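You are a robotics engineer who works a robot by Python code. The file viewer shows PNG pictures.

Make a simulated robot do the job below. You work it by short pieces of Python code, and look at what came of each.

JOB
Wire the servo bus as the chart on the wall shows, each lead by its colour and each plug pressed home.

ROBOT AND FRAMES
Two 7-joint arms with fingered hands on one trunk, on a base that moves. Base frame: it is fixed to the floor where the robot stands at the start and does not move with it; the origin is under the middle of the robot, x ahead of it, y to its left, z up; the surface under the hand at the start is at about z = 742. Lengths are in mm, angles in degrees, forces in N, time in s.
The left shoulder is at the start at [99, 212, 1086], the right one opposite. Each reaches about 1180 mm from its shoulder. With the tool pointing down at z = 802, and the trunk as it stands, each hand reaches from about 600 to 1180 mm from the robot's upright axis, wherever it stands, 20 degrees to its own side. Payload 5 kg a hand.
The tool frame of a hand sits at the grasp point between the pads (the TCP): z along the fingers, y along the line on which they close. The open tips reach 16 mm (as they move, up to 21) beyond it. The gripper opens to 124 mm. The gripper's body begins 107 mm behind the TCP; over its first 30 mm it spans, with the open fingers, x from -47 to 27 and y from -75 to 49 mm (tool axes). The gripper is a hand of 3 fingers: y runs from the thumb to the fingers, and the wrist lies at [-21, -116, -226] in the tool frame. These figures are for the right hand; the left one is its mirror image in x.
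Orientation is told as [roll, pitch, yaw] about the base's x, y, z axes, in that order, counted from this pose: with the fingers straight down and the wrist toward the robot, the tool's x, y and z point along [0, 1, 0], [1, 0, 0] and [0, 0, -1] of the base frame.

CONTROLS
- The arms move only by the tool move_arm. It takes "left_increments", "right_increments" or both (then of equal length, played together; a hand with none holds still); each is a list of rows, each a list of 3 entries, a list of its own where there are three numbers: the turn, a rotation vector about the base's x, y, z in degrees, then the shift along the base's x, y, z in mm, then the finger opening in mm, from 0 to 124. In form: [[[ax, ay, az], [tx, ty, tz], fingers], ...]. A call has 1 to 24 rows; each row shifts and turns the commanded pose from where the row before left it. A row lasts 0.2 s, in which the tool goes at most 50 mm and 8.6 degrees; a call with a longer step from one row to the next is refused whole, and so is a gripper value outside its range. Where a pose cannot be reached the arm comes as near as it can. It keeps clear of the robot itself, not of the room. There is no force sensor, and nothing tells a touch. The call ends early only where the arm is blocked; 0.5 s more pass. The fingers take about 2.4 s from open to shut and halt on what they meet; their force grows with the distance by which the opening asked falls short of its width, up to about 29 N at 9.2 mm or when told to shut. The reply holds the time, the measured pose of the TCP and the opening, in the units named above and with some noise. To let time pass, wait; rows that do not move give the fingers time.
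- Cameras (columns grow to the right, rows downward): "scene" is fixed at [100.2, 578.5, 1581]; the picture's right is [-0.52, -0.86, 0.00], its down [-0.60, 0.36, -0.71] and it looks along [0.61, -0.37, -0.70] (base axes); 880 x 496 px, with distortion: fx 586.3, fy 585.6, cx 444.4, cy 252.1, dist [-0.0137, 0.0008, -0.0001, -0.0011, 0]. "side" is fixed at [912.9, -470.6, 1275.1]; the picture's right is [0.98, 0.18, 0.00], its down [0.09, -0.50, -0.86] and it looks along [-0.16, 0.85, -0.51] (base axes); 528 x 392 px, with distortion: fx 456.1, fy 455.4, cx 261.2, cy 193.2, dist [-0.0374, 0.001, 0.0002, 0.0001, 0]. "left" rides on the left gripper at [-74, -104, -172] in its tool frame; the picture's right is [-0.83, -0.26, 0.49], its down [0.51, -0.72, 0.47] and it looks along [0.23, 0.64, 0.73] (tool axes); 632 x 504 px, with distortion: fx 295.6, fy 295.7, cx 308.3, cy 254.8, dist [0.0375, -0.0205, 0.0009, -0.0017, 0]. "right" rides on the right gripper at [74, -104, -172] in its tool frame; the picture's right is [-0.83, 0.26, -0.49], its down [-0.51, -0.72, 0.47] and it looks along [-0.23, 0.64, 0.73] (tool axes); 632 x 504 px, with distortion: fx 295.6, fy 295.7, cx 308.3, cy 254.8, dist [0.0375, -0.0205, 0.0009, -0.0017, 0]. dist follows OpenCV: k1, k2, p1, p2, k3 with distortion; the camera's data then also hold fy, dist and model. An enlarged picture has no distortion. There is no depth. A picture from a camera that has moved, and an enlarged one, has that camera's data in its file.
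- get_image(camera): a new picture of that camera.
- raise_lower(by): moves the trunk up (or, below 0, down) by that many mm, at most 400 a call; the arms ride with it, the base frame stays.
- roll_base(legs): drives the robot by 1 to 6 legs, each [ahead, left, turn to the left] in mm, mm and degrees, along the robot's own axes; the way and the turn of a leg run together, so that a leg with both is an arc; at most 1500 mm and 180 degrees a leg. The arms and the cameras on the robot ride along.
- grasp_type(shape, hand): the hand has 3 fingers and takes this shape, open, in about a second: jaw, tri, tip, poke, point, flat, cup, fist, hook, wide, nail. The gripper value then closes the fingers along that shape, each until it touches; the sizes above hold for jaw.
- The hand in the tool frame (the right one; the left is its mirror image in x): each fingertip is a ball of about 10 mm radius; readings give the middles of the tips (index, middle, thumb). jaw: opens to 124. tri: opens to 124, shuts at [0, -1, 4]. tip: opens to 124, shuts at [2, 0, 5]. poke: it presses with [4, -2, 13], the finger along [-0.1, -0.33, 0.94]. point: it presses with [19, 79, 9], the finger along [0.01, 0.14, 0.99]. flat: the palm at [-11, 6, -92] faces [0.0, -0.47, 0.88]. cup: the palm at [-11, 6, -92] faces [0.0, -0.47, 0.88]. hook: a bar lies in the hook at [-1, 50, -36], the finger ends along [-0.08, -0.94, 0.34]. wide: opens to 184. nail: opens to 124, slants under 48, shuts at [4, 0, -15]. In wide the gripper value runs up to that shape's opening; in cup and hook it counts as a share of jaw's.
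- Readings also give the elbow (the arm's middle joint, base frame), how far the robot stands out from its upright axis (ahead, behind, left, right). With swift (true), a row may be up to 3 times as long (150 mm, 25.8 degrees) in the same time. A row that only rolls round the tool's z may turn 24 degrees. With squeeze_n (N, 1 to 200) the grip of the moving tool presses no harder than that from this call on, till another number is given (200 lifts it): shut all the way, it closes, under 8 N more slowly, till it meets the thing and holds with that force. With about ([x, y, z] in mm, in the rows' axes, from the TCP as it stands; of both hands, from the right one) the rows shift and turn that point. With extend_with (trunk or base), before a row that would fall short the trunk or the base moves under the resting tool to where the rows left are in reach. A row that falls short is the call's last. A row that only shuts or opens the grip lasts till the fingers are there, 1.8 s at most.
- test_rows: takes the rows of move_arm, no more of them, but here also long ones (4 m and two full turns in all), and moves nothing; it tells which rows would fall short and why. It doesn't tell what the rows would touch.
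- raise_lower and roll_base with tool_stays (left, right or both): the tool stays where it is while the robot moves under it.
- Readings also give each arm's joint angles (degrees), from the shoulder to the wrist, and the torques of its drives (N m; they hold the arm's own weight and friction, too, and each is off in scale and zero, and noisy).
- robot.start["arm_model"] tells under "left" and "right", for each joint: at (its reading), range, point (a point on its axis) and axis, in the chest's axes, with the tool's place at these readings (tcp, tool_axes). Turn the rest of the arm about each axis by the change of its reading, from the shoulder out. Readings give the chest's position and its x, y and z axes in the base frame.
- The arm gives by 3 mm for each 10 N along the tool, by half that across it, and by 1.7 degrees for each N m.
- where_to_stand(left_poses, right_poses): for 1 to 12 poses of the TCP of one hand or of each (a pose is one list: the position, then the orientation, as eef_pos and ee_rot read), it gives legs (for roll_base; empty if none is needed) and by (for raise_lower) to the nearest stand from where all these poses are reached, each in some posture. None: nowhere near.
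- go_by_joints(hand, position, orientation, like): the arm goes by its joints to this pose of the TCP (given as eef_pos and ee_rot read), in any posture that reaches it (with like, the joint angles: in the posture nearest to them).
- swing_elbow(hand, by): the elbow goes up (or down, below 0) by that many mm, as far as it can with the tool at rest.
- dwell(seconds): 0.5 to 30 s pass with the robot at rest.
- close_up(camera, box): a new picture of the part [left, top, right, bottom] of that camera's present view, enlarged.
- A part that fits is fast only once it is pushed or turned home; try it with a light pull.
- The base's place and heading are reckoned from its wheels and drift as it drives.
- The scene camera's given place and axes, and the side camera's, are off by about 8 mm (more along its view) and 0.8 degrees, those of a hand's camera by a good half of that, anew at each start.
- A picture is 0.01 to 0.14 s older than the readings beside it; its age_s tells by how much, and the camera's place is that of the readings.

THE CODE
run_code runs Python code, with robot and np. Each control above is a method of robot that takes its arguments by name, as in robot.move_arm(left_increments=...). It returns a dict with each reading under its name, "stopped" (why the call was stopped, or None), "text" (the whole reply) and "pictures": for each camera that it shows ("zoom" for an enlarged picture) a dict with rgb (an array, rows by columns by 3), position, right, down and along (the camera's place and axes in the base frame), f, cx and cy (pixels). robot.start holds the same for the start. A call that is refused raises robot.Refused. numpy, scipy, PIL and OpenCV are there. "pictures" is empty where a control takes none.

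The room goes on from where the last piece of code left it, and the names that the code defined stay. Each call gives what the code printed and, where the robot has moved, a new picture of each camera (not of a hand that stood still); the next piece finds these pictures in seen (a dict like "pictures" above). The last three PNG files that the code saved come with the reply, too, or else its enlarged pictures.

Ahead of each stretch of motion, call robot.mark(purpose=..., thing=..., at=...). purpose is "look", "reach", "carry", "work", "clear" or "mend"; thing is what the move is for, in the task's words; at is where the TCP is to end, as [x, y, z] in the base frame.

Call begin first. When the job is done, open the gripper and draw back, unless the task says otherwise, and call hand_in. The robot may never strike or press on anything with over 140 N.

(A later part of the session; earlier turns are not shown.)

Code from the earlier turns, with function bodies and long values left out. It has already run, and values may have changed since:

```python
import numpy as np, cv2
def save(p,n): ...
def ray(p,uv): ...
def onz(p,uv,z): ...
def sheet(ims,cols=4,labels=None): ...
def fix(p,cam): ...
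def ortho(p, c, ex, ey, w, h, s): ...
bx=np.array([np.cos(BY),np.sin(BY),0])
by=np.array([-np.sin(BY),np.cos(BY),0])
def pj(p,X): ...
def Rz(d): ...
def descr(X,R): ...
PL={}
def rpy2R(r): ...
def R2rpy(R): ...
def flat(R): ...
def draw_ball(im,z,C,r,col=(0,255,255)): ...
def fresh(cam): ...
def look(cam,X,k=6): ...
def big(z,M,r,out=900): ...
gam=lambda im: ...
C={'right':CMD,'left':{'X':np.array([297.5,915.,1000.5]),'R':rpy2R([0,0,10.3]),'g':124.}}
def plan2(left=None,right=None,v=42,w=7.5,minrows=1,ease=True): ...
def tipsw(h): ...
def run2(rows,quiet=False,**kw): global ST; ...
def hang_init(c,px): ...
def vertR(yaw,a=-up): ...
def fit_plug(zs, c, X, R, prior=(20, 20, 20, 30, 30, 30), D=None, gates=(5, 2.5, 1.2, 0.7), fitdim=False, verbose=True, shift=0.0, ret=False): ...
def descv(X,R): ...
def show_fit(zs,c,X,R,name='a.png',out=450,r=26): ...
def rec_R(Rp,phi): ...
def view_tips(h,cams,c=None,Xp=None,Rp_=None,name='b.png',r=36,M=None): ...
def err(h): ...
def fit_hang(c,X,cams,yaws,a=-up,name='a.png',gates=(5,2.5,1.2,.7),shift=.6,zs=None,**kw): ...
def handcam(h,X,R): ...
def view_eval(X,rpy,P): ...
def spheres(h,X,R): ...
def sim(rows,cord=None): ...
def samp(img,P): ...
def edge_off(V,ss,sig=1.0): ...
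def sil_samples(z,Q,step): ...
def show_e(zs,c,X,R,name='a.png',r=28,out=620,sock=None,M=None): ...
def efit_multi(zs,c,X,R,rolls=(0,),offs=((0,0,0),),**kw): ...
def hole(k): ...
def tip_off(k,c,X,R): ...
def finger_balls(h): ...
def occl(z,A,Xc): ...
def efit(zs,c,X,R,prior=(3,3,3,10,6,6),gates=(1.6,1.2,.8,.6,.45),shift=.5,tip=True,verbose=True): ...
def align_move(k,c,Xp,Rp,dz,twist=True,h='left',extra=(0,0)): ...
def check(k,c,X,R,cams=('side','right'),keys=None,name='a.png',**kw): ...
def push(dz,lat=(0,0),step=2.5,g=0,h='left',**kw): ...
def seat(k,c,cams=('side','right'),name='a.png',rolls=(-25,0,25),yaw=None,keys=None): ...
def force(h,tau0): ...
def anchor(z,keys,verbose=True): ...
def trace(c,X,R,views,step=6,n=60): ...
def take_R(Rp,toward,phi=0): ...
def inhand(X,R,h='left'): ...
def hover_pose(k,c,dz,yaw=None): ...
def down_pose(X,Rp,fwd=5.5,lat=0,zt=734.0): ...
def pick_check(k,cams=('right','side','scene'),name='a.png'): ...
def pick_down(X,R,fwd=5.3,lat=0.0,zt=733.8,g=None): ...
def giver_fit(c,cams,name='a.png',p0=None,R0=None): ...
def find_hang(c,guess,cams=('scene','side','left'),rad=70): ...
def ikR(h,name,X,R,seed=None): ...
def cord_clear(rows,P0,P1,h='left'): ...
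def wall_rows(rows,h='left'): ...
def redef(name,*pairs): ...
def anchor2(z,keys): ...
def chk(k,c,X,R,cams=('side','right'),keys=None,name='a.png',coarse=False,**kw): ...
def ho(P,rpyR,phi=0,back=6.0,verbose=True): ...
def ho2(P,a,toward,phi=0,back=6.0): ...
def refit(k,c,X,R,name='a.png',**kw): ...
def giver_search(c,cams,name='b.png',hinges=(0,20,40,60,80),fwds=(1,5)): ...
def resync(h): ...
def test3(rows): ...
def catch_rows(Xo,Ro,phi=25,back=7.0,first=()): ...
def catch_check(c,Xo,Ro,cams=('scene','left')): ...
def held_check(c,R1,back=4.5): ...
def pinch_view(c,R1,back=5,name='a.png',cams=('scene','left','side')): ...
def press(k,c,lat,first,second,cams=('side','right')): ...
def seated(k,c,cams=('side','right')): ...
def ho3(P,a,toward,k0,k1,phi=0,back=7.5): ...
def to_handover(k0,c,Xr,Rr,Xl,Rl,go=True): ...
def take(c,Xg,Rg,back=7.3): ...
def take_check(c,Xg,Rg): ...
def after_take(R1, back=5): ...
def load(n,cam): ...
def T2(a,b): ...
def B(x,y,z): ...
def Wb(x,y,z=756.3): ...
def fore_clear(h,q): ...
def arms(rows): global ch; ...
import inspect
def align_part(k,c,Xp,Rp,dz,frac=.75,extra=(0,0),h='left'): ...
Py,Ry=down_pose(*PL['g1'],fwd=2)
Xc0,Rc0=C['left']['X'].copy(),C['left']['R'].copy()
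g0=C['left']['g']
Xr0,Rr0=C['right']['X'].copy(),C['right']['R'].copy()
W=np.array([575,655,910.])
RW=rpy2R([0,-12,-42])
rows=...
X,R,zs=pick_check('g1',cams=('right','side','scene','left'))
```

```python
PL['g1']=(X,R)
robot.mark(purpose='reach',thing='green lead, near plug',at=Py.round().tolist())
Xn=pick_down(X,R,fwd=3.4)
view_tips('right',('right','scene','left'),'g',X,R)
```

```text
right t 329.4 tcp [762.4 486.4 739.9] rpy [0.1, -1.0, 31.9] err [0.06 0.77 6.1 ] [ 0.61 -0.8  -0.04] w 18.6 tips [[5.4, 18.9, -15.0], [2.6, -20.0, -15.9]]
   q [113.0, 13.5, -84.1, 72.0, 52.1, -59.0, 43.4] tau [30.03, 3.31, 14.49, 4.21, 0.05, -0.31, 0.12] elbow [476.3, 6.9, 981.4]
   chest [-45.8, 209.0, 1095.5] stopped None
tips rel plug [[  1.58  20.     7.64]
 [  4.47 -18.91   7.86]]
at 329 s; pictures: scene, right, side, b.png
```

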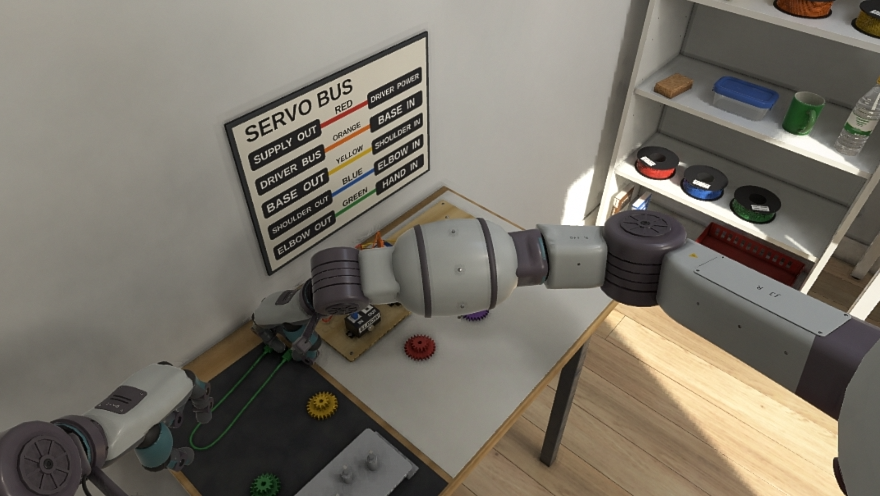

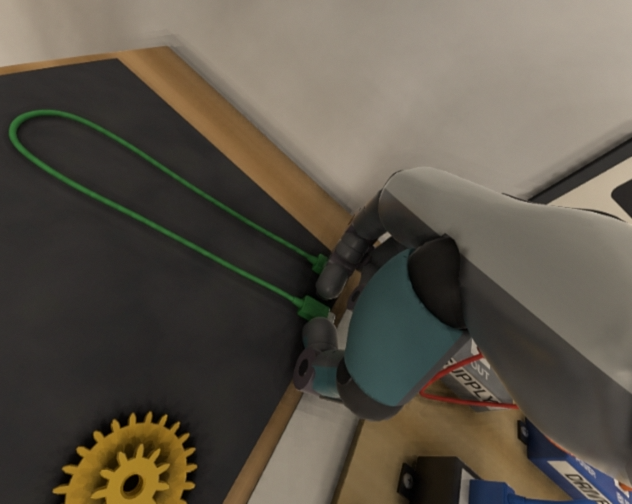

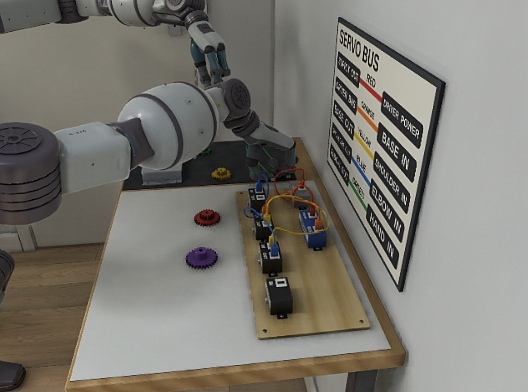

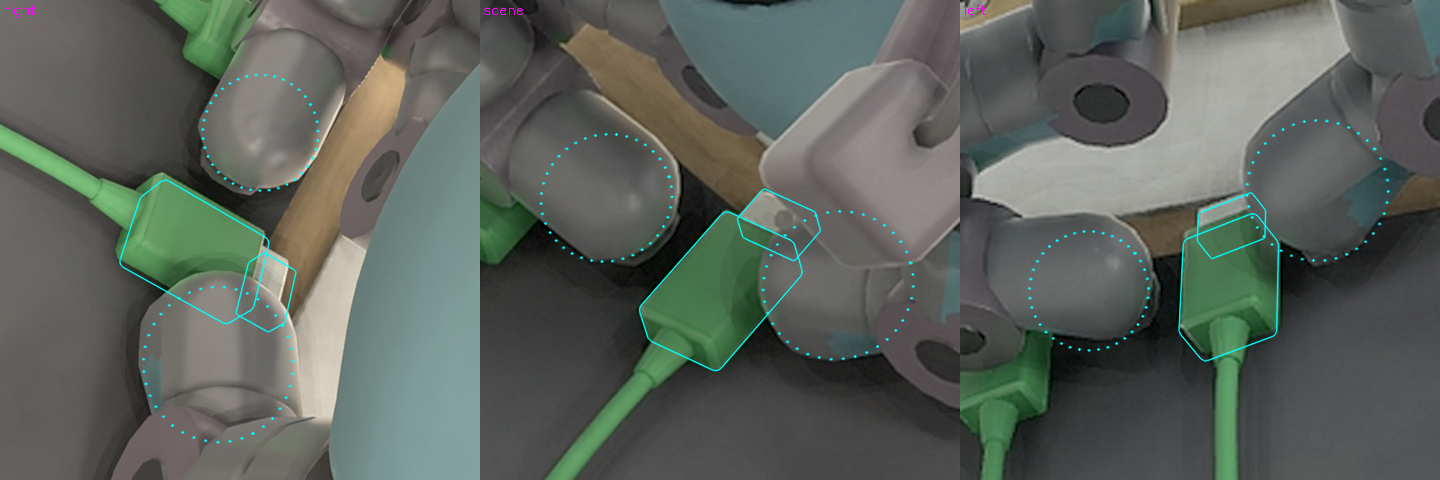

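```python
robot.mark(purpose='reach',thing='green lead, near plug',at=Xn.round().tolist())
r=run2({'right':[[[0,0,0],[0,0,0],0]]},squeeze_n=5)
robot.mark(purpose='carry',thing='green lead',at=(Xn+[0,0,24]).round().tolist())
r=run2({'right':[[[0,0,0],[0,0,8],0]]*3})
Xg,Rg=giver_search('g',('right','scene','left','side'),hinges=(0,15))
```

```text
right t 330.9 tcp [764.4 486.7 739.7] rpy [0.2, -1.1, 31.9] err [2.06 1.07 5.9 ] [ 0.75 -0.83 -0.04] w 7.8 tips [[5.9, 14.0, -14.0], [2.1, -13.5, -16.4]]
   q [113.0, 13.6, -84.0, 72.0, 52.1, -59.0, 43.5] tau [29.27, 3.08, 13.9, 5.2, 0.39, -0.55, 0.03] elbow [476.3, 6.9, 981.4]
   chest [-45.7, 209.0, 1095.4] stopped None
right t 332.0 tcp [762.2 487.  757.2] rpy [0.1, -0.1, 31.8] err [-0.14  1.37 -0.6 ] [ 0.14 -0.03 -0.14] w 6.9 tips [[5.5, 13.9, -14.4], [2.1, -13.5, -16.4]]
   q [114.4, 13.5, -84.0, 72.3, 53.9, -60.6, 42.9] tau [37.64, 1.71, 21.28, 4.75, -0.83, 0.68, 0.31] elbow [480.3, 7.0, 995.5]
   chest [-44.5, 210.4, 1098.1] stopped None
  efit [('right', 35, 0.06, 0.06), ('right', 6, 0.19, 0.19), ('right', 23, 0.03, 0.03), ('scene', 54, -0.0, 0.04), ('scene', 21, 0.09, 0.09), ('left', 54, 0.05, 0.06), ('left', 6, -0.04, 0.04), ('left', 7, -0.0, 0.02), ('side', 10, -0.15, 0.15), ('side', 32, 0.19, 0.2)] sd [0.12 0.07 0.14 0.75 0.54 0.41] score 181
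[757.14 492.51 764.59] axis [ 0.53 -0.85  0.08] tilt 94.3  w-yaw 31.6
in tool [ 7.37 -1.39 -7.38] [[-1.0, 0.0, -0.08], [-0.0, 1.0, 0.08], [0.08, 0.08, -0.99]] balls [[2.4, 14.7, 8.0], [5.9, -12.8, 7.6]]
at 332 s; pictures: scene, right, side, b.png
```

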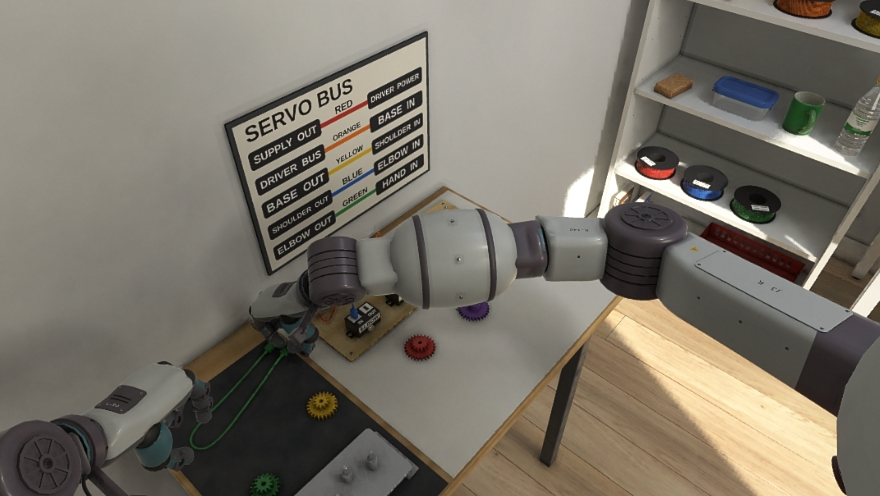

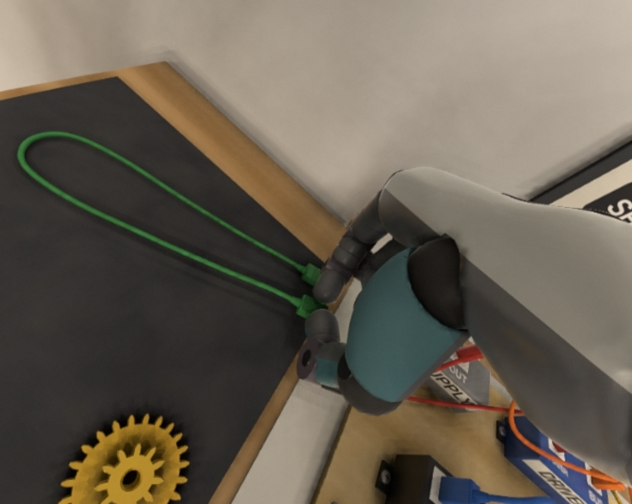

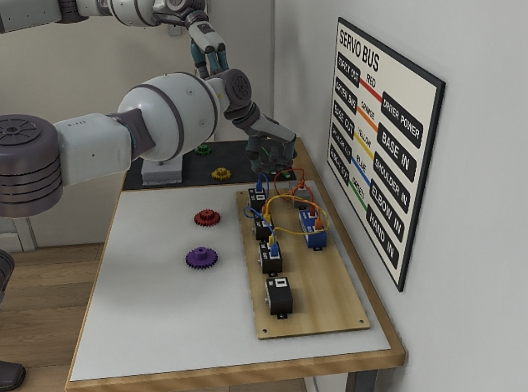

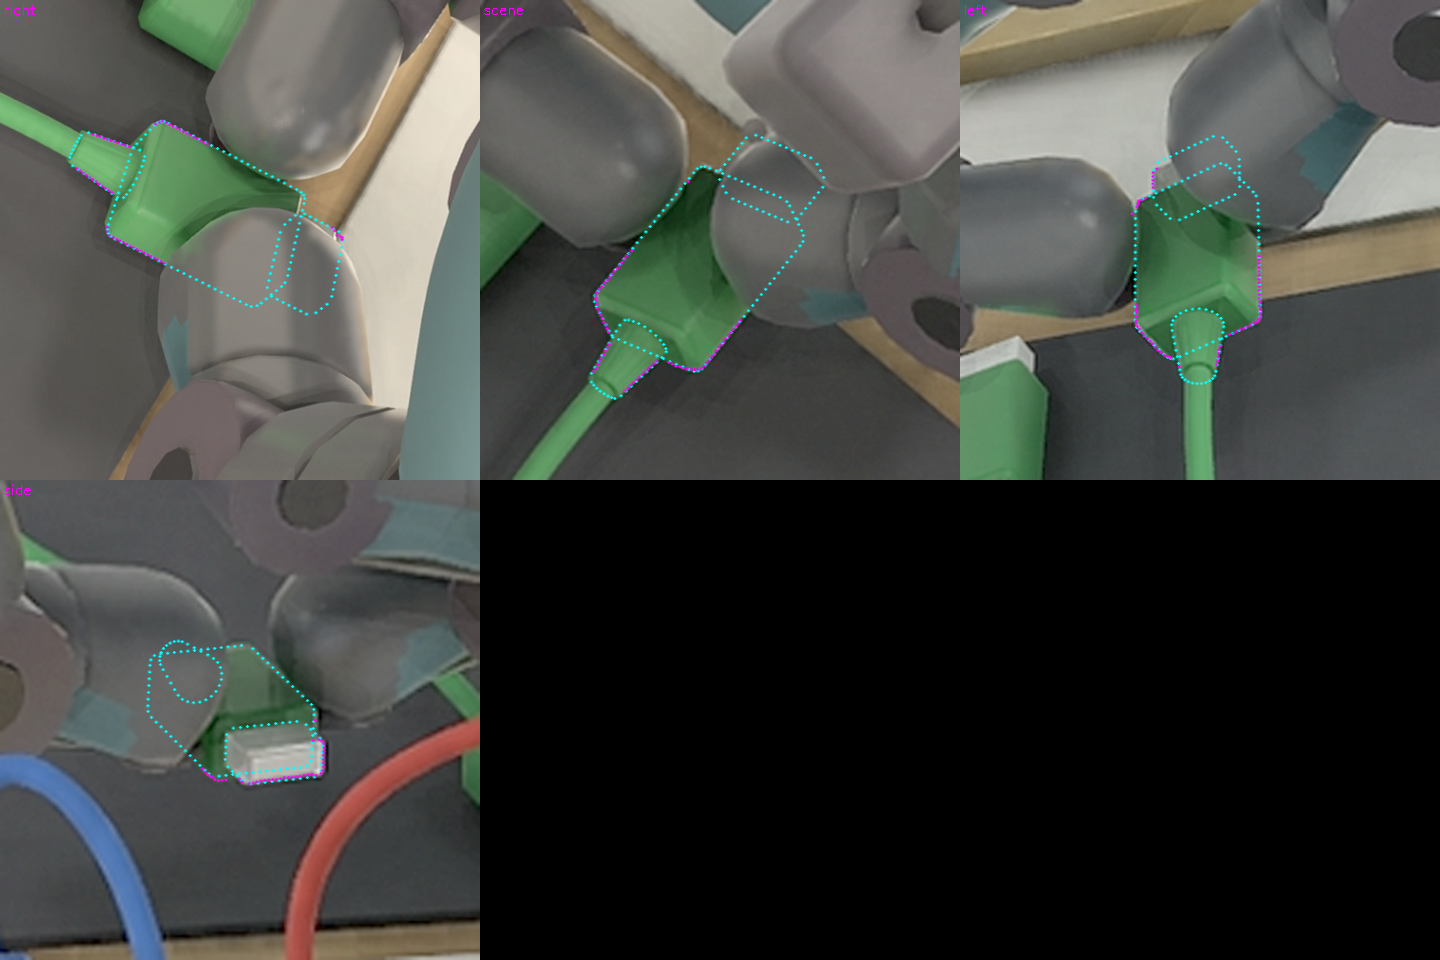

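```python
rows=plan2(right=[(np.array([752,505,890.]),rpy2R([0,-8,32]),0,3.2),(np.array([745,520,1055.]),rpy2R([0,-21,32]),0,3.7),(np.array([745,518,1175.]),rpy2R([0,-30,32]),0,3.5),(np.array([725,480,1255.]),rpy2R([0,-35,31]),0,3.5),(np.array([686,402,1277.]),rpy2R([0,-38,29]),0,3.5),(np.array([668,335,1277.]),rpy2R([0,-40,27]),0,4.3)],v=48)
sim(rows); arms(rows); test3(rows); print([int(np.linalg.norm(r[1])) for r in rows['right']])
```

```text
24 rows; hands apart [105, 102, 104, 111, 122, 140, 157, 167, 181, 198, 215, 233, 254, 275, 291, 305, 322, 339, 350, 361, 371, 381, 387, 390] 
 wall min 59 lowest 779 cord span [0, 0, 0, 0, 0, 0, 0, 0, 0, 0, 0, 0, 0, 0, 0, 0, 0, 0, 0, 0, 0, 0, 0, 0]
right forearm-table [181, 203, 230, 248, 265, 283, 300, 315, 330, 344, 355, 366, 378, 387, 392, 396, 398, 400, 399, 399, 399, 399, 399, 399] min margin 31 end [137.  37. -66. 111.  45. -72.  58.]
every row is in reach
right fingertips at the last pose, as now bent (base frame): [[667.0, 341.0, 1296.0], [632.0, 303.0, 1326.0], [648.0, 328.0, 1280.0]]
[17, 34, 40, 41, 43, 45, 44, 39, 36, 34, 30, 27, 28, 26, 22, 22, 27, 26, 20, 17, 16, 14, 9, 4]
at 332 s; pictures: scene, side
```

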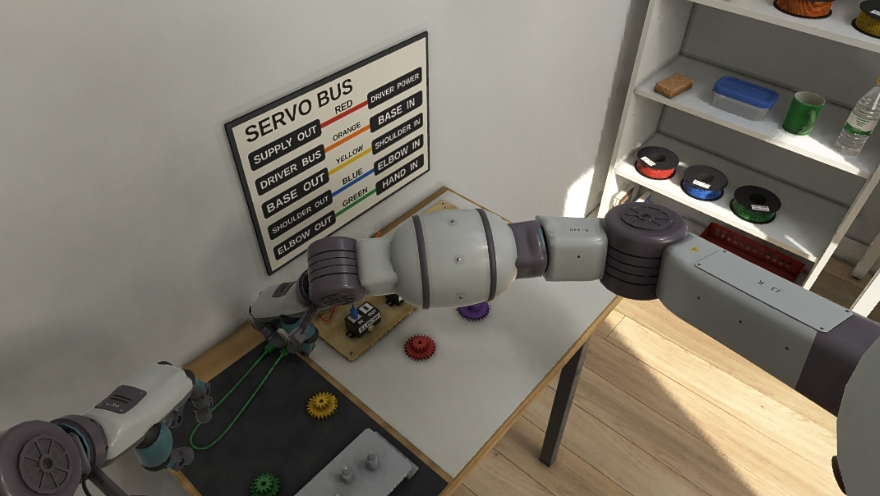

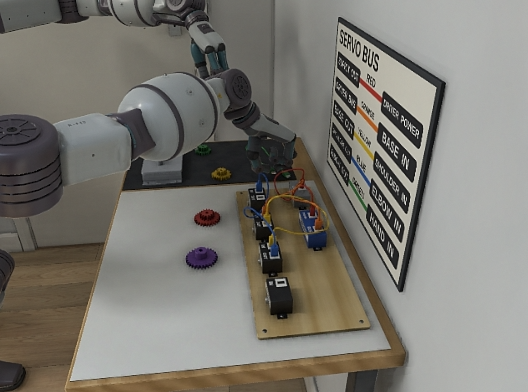

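```python
robot.mark(purpose='carry',thing='green lead, lifted so its free plug hangs',at=[668,335,1277])
r=run2(rows)
r=robot.dwell(seconds=2.5)
Xo=find_hang('g',np.array([668,340,850.]),cams=('scene','side','left'),rad=60)
```

```text
right t 337.3 tcp [ 667.3  335.1 1277.3] rpy [0.1, -40.0, 26.9] err [-0.7  0.1  0.3] [ 0.07  0.03 -0.04] w 0.0 tips [[6.3, 7.6, -14.8], [3.1, -9.6, -16.8]]
   q [136.3, 37.0, -65.2, 111.0, 44.6, -72.7, 58.1] tau [28.12, 1.84, 19.54, -1.39, -1.98, 0.76, 0.27] elbow [438.1, -187.3, 1176.3]
   chest [-45.9, 210.1, 1100.2] stopped None
found [ 700.96  543.74 1131.34] [277.2 323.8  62.7]
at 340 s; pictures: scene, right, side
```

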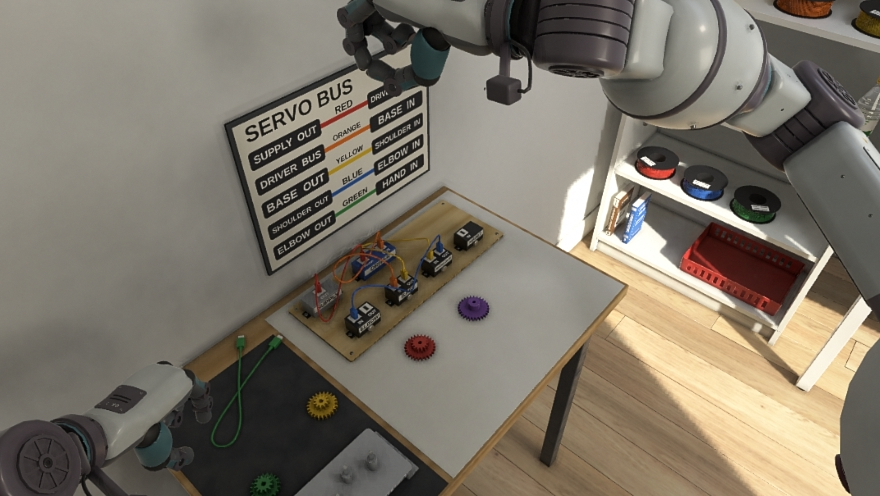

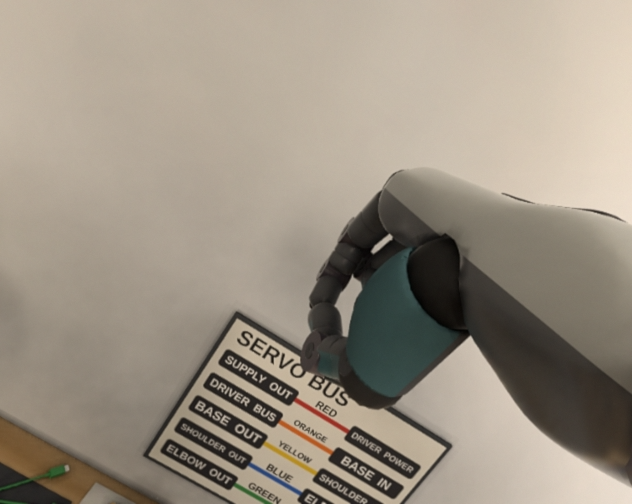

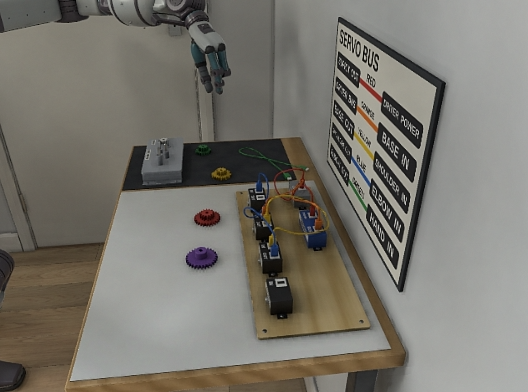

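```python
M=np.array([780,550,746.])
ims=[]
for cam in ('scene','side','left','right'):
    z=look(cam,M,3.5 if cam!='side' else 5); s=z['f']/np.linalg.norm(M-z['position']); b=big(z,M,int(130*s),700); ims.append(gam(b['rgb']))
save(sheet(ims,2),'a.png')
p=fix(fresh('scene'),'scene')
for uv in [(240,342),(277,342),(222,446),(240,391)]:
    X_=onz(ray(p,uv),747) ; print(uv,X_,X_@bx,X_@by)
```

```text
Traceback (most recent call last):
  File "code212", line 8, in <module>
    X_=onz(ray(p,uv),747) ; print(uv,X_,X_@bx,X_@by)
TypeError: onz() missing 1 required positional argument: 'z'
at 340 s; pictures: a.png
```

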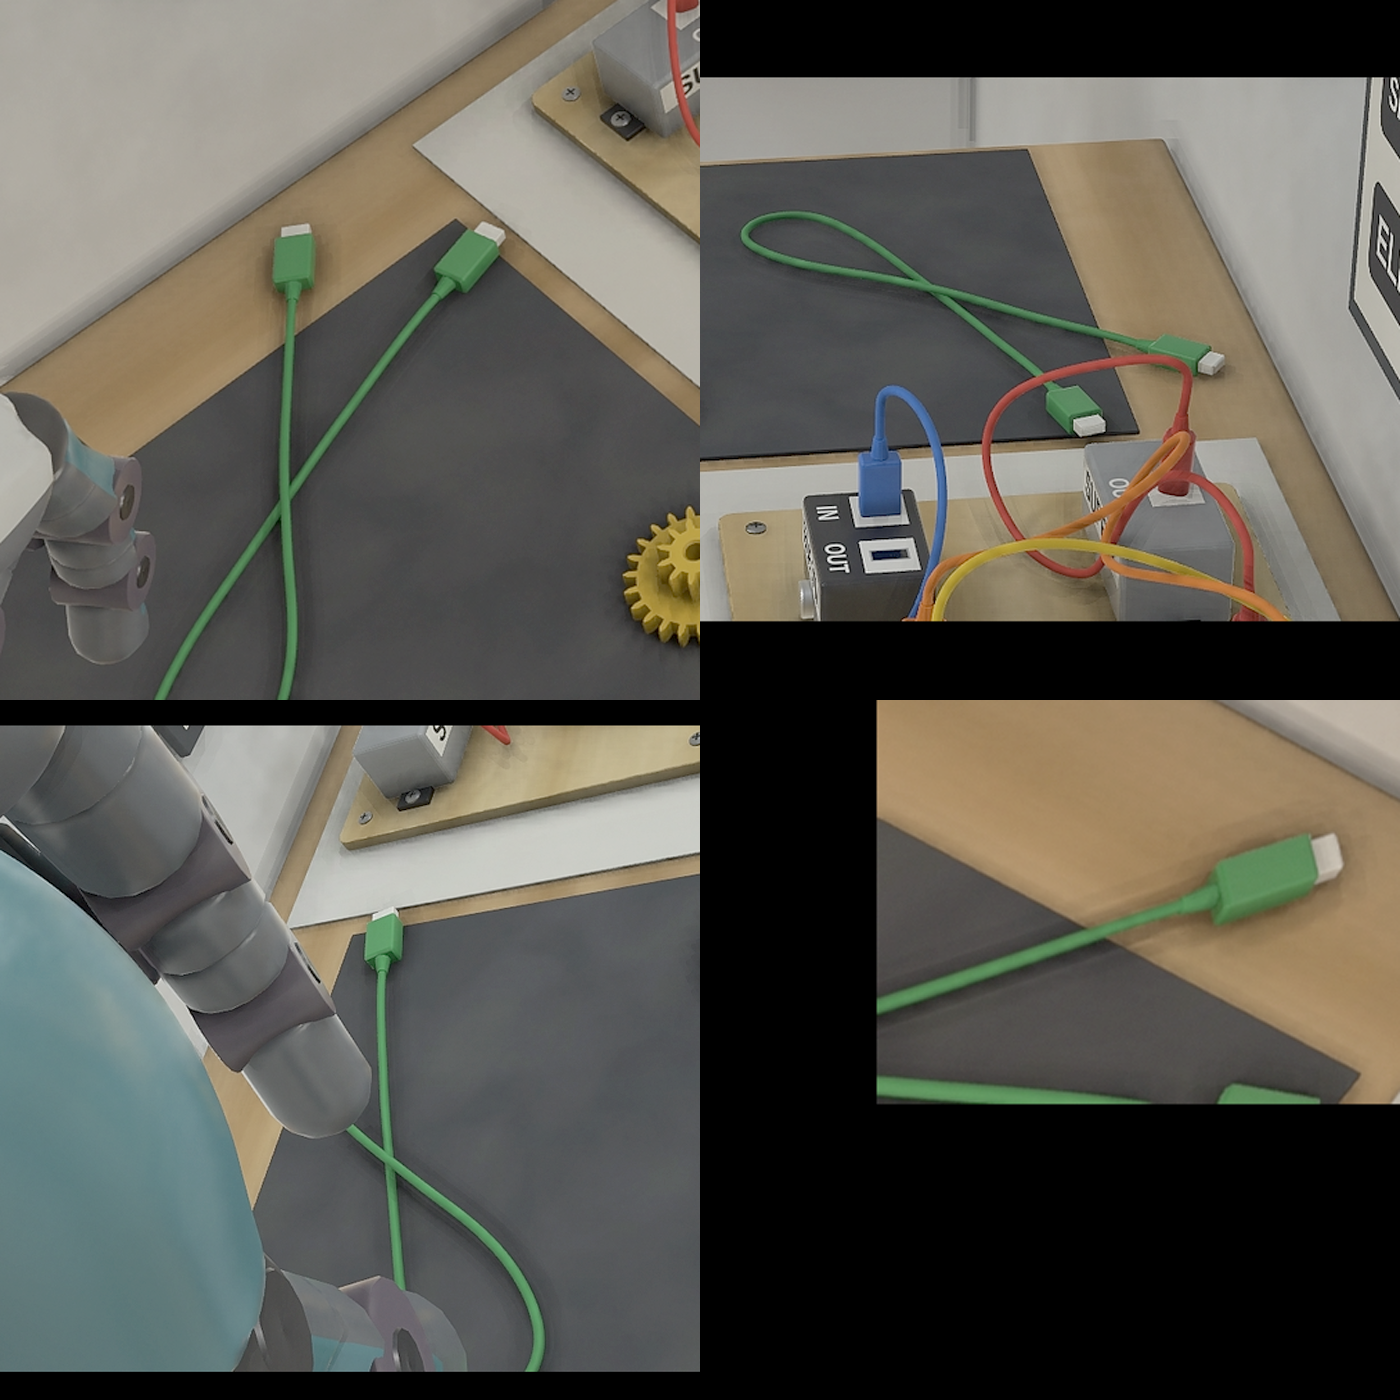

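```python
p=fix(fresh('scene'),'scene')
for uv in [(240,342),(277,342),(222,446),(240,391)]:
    X_=onz(p,uv,747) ; print(uv,X_,X_@bx,X_@by)
T=tipsw('right'); Mt=(T[0]+T[2])/2; ims=[]
for cam in ('scene','right'):
    z=look(cam,Mt,6 if cam=='scene' else 4); s=z['f']/np.linalg.norm(Mt-z['position']); b=big(z,Mt,int(34*s),760); im=gam(b['rgb']); draw_ball(im,b,T[0],9);draw_ball(im,b,T[2],10.3); ims.append(im)
save(sheet(ims,2),'a.png')
```

```text
(240, 342) [828.81 555.81 747.  ] 959.897835312976 272.840986751089
(277, 342) [795.41 499.38 747.  ] 910.7157249887753 229.47733652848444
(222, 446) [647.08 639.02 747.  ] 812.729623819535 408.08302338753435
(240, 391) [729.41 586.   747.  ] 874.6727806196714 332.23447738424863
at 340 s; pictures: a.png
```

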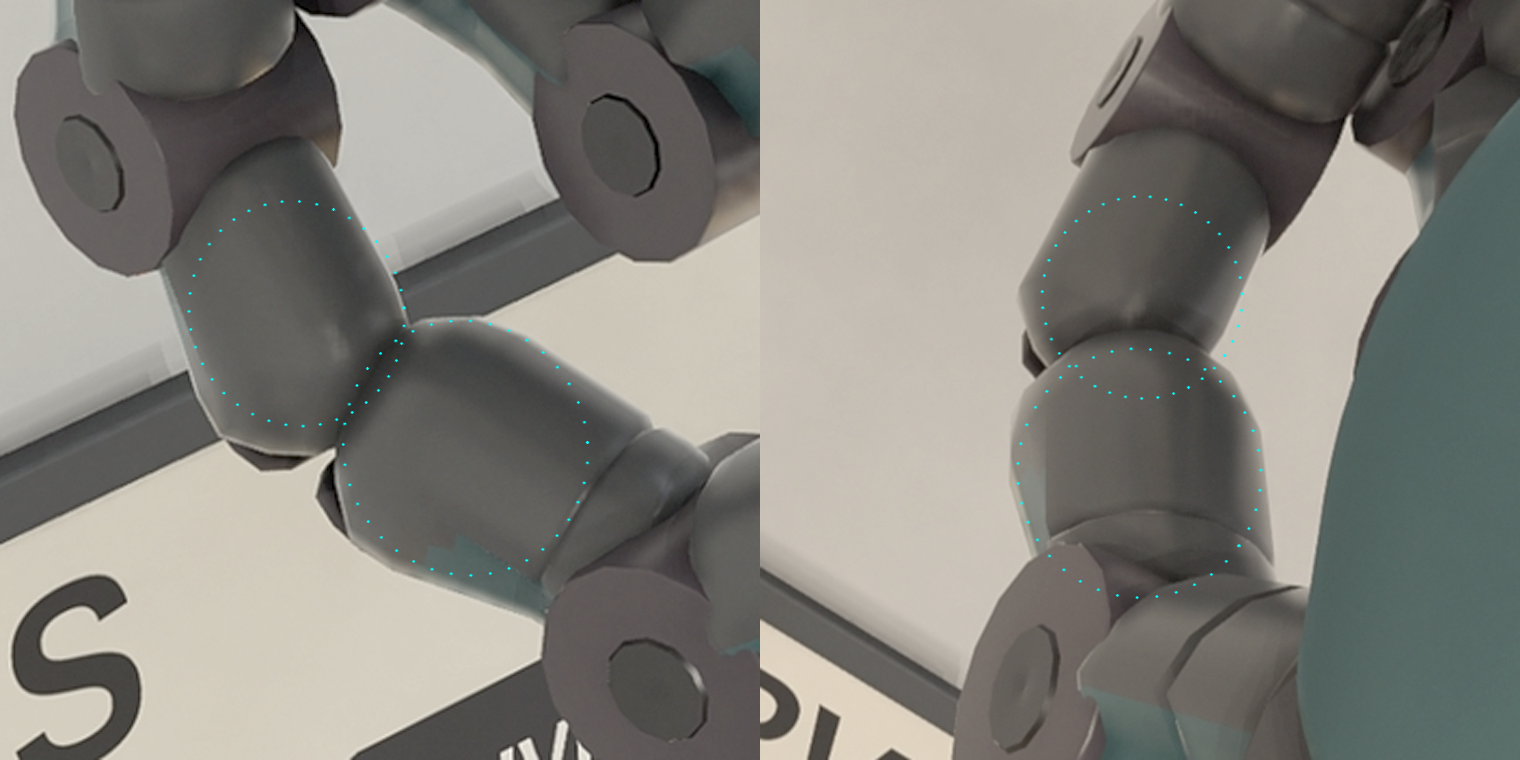

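```python
from PIL import Image
import os,glob
print(os.getcwd(),glob.glob('*.png'))
im=np.array(Image.open('b.png').convert('RGB'))
a=cv2.resize(im[600:830,80:440],None,fx=3,fy=3,interpolation=cv2.INTER_CUBIC)
b=cv2.resize(im[130:360,1030:1390],None,fx=3,fy=3,interpolation=cv2.INTER_CUBIC)
save(np.vstack([a,b]),'c.png')
```

```text
/workdir/runs/start0 ['s_sout.png', 'a.png', 'c.png', 's_bin.png', 'b2.png', 's_bout.png', 's_sin.png', 'b1.png', 'b.png']
at 340 s; pictures: c.png
```

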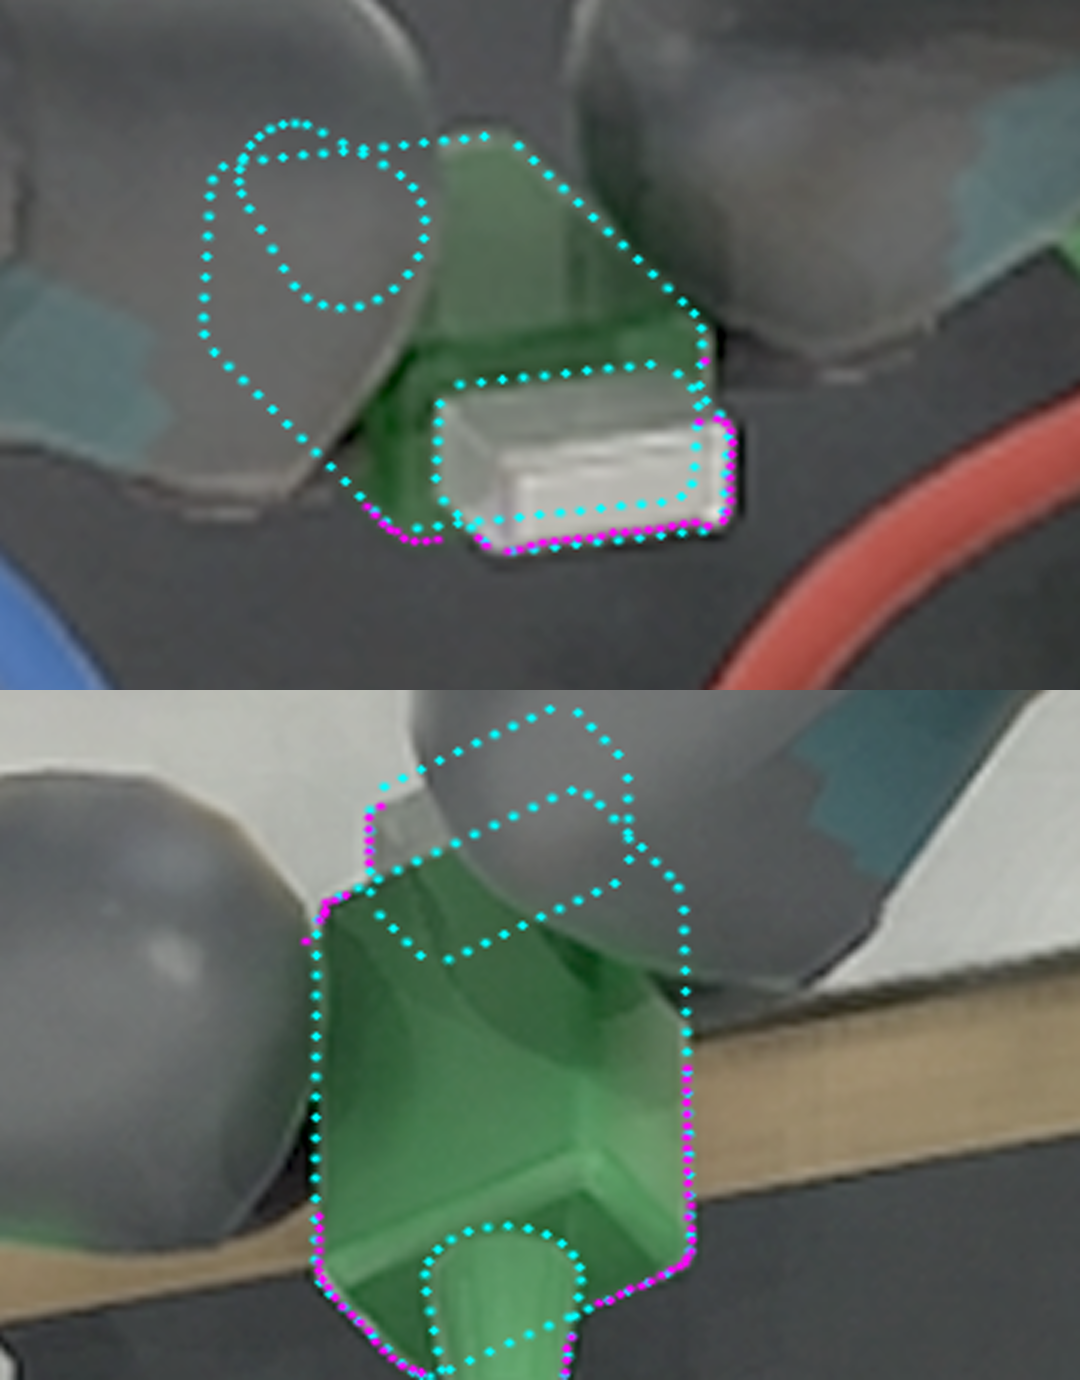

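```python
print(sorted(set(round(r[2],2) for r in rows['right'])),C['right']['g'])
X0=np.array([793,503,747.3]); 
zs=[look(c,X0,6) for c in ('scene','side','left')]
best=None
for hd in (-70,-62):
    t=fit_plug(zs,'g',X0,Rz(hd),prior=(10,10,2,3,3,10),shift=1.5,ret=True,verbose=False)
    if best is None or t[2]>best[2]: best=t
X,R=efit_multi(zs,'g',best[0],best[1],shift=1.5,prior=(2,2,2,3,3,3)); print(descr(X,R),X@bx,X@by)
PL['g2']=(X,R)
show_e(zs,'g',X,R,out=520,r=32)
z=zs[0]; o=ortho; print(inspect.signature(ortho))
X1=np.array([826,556,745.]); zs1=[look(c,X1,6) for c in ('scene','side','right')]
Xa,Ra=fit_plug(zs1,'g',X1,Rz(-20),prior=(10,10,3,5,5,20),shift=1.5); print(descr(Xa,Ra),Xa@bx)
```

```text
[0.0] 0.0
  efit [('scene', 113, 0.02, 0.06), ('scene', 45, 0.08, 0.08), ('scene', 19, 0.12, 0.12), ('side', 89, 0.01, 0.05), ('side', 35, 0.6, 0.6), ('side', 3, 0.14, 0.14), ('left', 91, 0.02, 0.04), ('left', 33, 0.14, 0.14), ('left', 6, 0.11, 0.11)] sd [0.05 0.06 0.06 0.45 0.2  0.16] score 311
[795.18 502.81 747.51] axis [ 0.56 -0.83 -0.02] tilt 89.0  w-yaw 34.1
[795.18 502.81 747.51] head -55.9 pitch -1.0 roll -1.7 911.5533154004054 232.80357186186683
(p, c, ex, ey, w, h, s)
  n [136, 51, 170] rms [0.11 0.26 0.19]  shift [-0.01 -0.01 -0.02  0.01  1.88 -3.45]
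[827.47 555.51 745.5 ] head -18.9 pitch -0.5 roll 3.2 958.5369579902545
at 340 s; pictures: a.png
```

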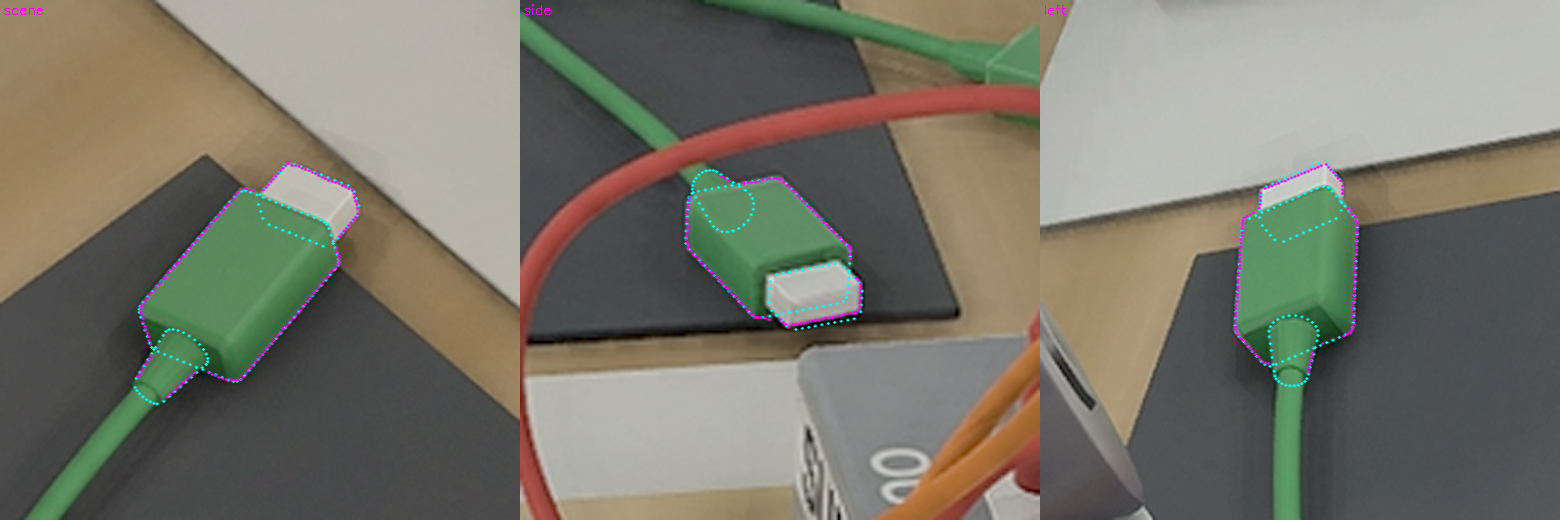

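```python
F=flat(R); z=zs[0]; s=10
c0=X.copy(); c0[2]=744.0
u,v=np.meshgrid((np.arange(800)-400)/s,(np.arange(700)-350)/s)
Pw=c0+u[...,None]*(-F[:,1])+v[...,None]*(-F[:,0])
uv=pj(z,Pw.reshape(-1,3)).reshape(700,800,2).astype(np.float32)
im=gam(cv2.remap(z['rgb'],uv[...,0],uv[...,1],cv2.INTER_CUBIC))
cv2.rectangle(im,(400-60,350-100),(400+60,350+100),(0,255,255),1)
for a_,l_ in [(2,19),(4.8,-19.5),(2,13.7),(4.8,-13.7)]: cv2.circle(im,(int(400-l_*s),int(350-a_*s)),4,(255,0,255),-1)
save(im,'a.png')
Py,Ry=down_pose(X,R,fwd=3); print(Py,R2rpy(Ry)); A,ra=spheres('right',Py,Ry); print('wall',(986-(A@bx+ra)).round()); ikR('right','pick',Py,Ry)
```

```text
[800.1  496.96 734.  ] [ 0.    0.   34.08]
wall [ 48.  23.  74.  95. 100.  18.  55.  19.  18.  83.  40.  72.  99. 115. 170. 167.]
right pick err 0.0 margin 31 [109.   9. -75.  62.  51. -60.  31.] elbow [468.  48. 954.] wrist [716. 414. 960.]
at 340 s; pictures: a.png
```

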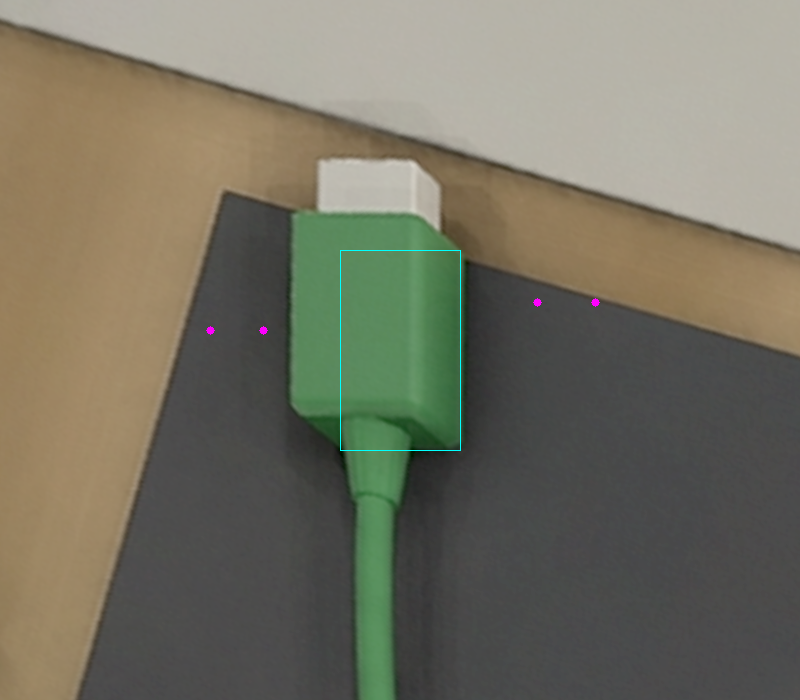

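```python
Ry=rpy2R([0,0.8,30.5]); Bp=X+3.2*F[:,0]; Py=Bp-Ry@np.array([4.0,-0.3,-15]); Py[2]=734; print(Py)
Hv=Py+[0,0,27]-5*bx
rows=plan2(right=[(np.array([715,410,1040.]),rpy2R([0,-20,29]),16.5),(Hv+[-14,-6,80],rpy2R([0,-2,30.5]),16.5),(Hv,Ry,16.5,2.6)],v=46)
sim(rows); wall_rows(rows,'right'); arms(rows); test3(rows)
```

```text
[799.08 496.76 734.  ]
15 rows; hands apart [375, 347, 316, 288, 264, 243, 223, 196, 162, 137, 118, 110, 109, 108, 108] 
 wall min 23 lowest 765 cord span [0, 0, 0, 0, 0, 0, 0, 0, 0, 0, 0, 0, 0, 0, 0]
[(215, 1), (205, 1), (191, 1), (177, 1), (161, 1), (145, 1), (128, 1), (107, 1), (84, 7), (63, 7), (45, 5), (35, 5), (27, 5), (24, 5), (22, 5)]
right forearm-table [389, 375, 359, 343, 326, 310, 294, 278, 263, 249, 236, 215, 194, 180, 173] min margin 32 end [115.  10. -83.  63.  56. -60.  38.]
every row is in reach
right fingertips at the last pose, as now bent (base frame): [[797.0, 505.0, 774.0], [799.0, 484.0, 830.0], [785.0, 493.0, 778.0]]
at 340 s; pictures: scene, side
```

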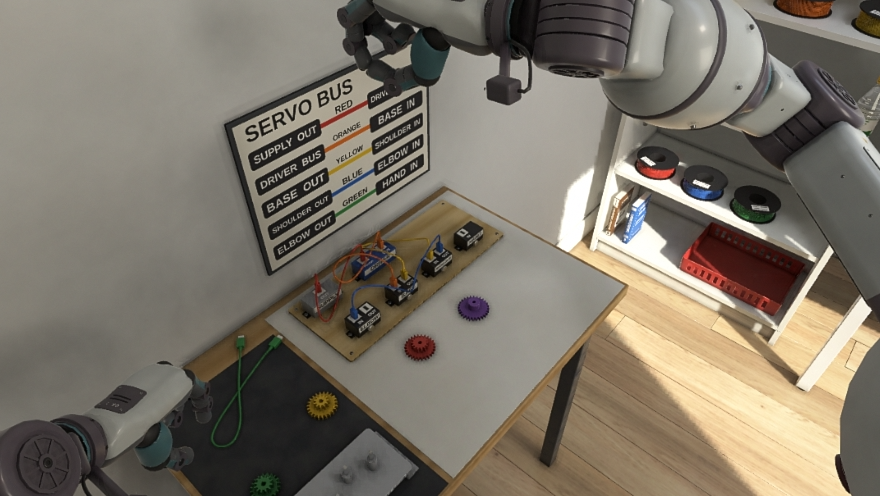

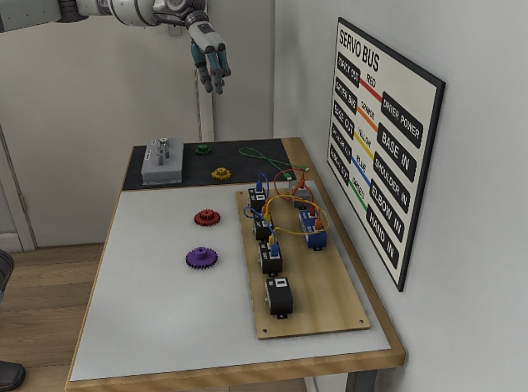

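```python
robot.mark(purpose='mend',thing='green lead, picked up again after it slipped',at=Hv.round().tolist())
r=run2(rows)
X,R,zs=pick_check('g2',cams=('right','scene','left'))
print('tips rel plug',(tipsw('right')[[0,2]]-X)@flat(R))
z=look('side',np.array([830,505,800.]),4); im=gam(z['rgb'])
for zz in range(745,900,8):
    for bxv,col in ((986,(255,0,0)),(976,(0,255,255))):
        p_=pj(z,B(bxv,235,zz)[None] if callable(B) else (bxv*bx+235*by+[0,0,zz])[None])[0]; cv2.circle(im,tuple(np.round(p_).astype(int).tolist()),1,col,-1)
save(cv2.resize(im,None,fx=2,fy=2,interpolation=cv2.INTER_CUBIC),'c.png')
```

```text
right t 343.2 tcp [794.6 497.  760.5] rpy [-0.1, 0.6, 30.7] err [ 0.27  1.79 -0.5 ] [ 0.02 -0.22  0.2 ] w 15.0 tips [[5.3, 18.2, -13.9], [3.5, -18.5, -17.0]]
   q [115.1, 9.8, -83.0, 63.6, 56.1, -59.7, 38.8] tau [38.63, 1.32, 20.25, 5.48, -0.55, 0.87, 0.09] elbow [479.1, 40.6, 996.8]
   chest [-45.4, 210.5, 1098.2] stopped None
  efit [('right', 85, 0.02, 0.03), ('right', 22, 0.02, 0.02), ('scene', 94, 0.01, 0.04), ('scene', 19, 0.08, 0.08), ('left', 96, 0.02, 0.05), ('left', 33, 0.06, 0.1), ('left', 5, 0.01, 0.01)] sd [0.3  0.07 0.35 0.58 0.26 0.18] score 300
[796.04 502.64 746.53] axis [ 0.56 -0.83 -0.03] tilt 88.3  w-yaw 34.2
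[796.04 502.64 746.53] head -55.7 pitch -1.7 roll 0.6 [array([0.8 , 0.51, 0.8 ]), array([-0.,  0., -0.]), array([ 0.33, -0.83,  0.95])]
tips rel plug [[ -0.32  14.27  27.67]
 [ -0.81 -22.44  31.16]]
at 343 s; pictures: scene, right, side, a.png, c.png
```

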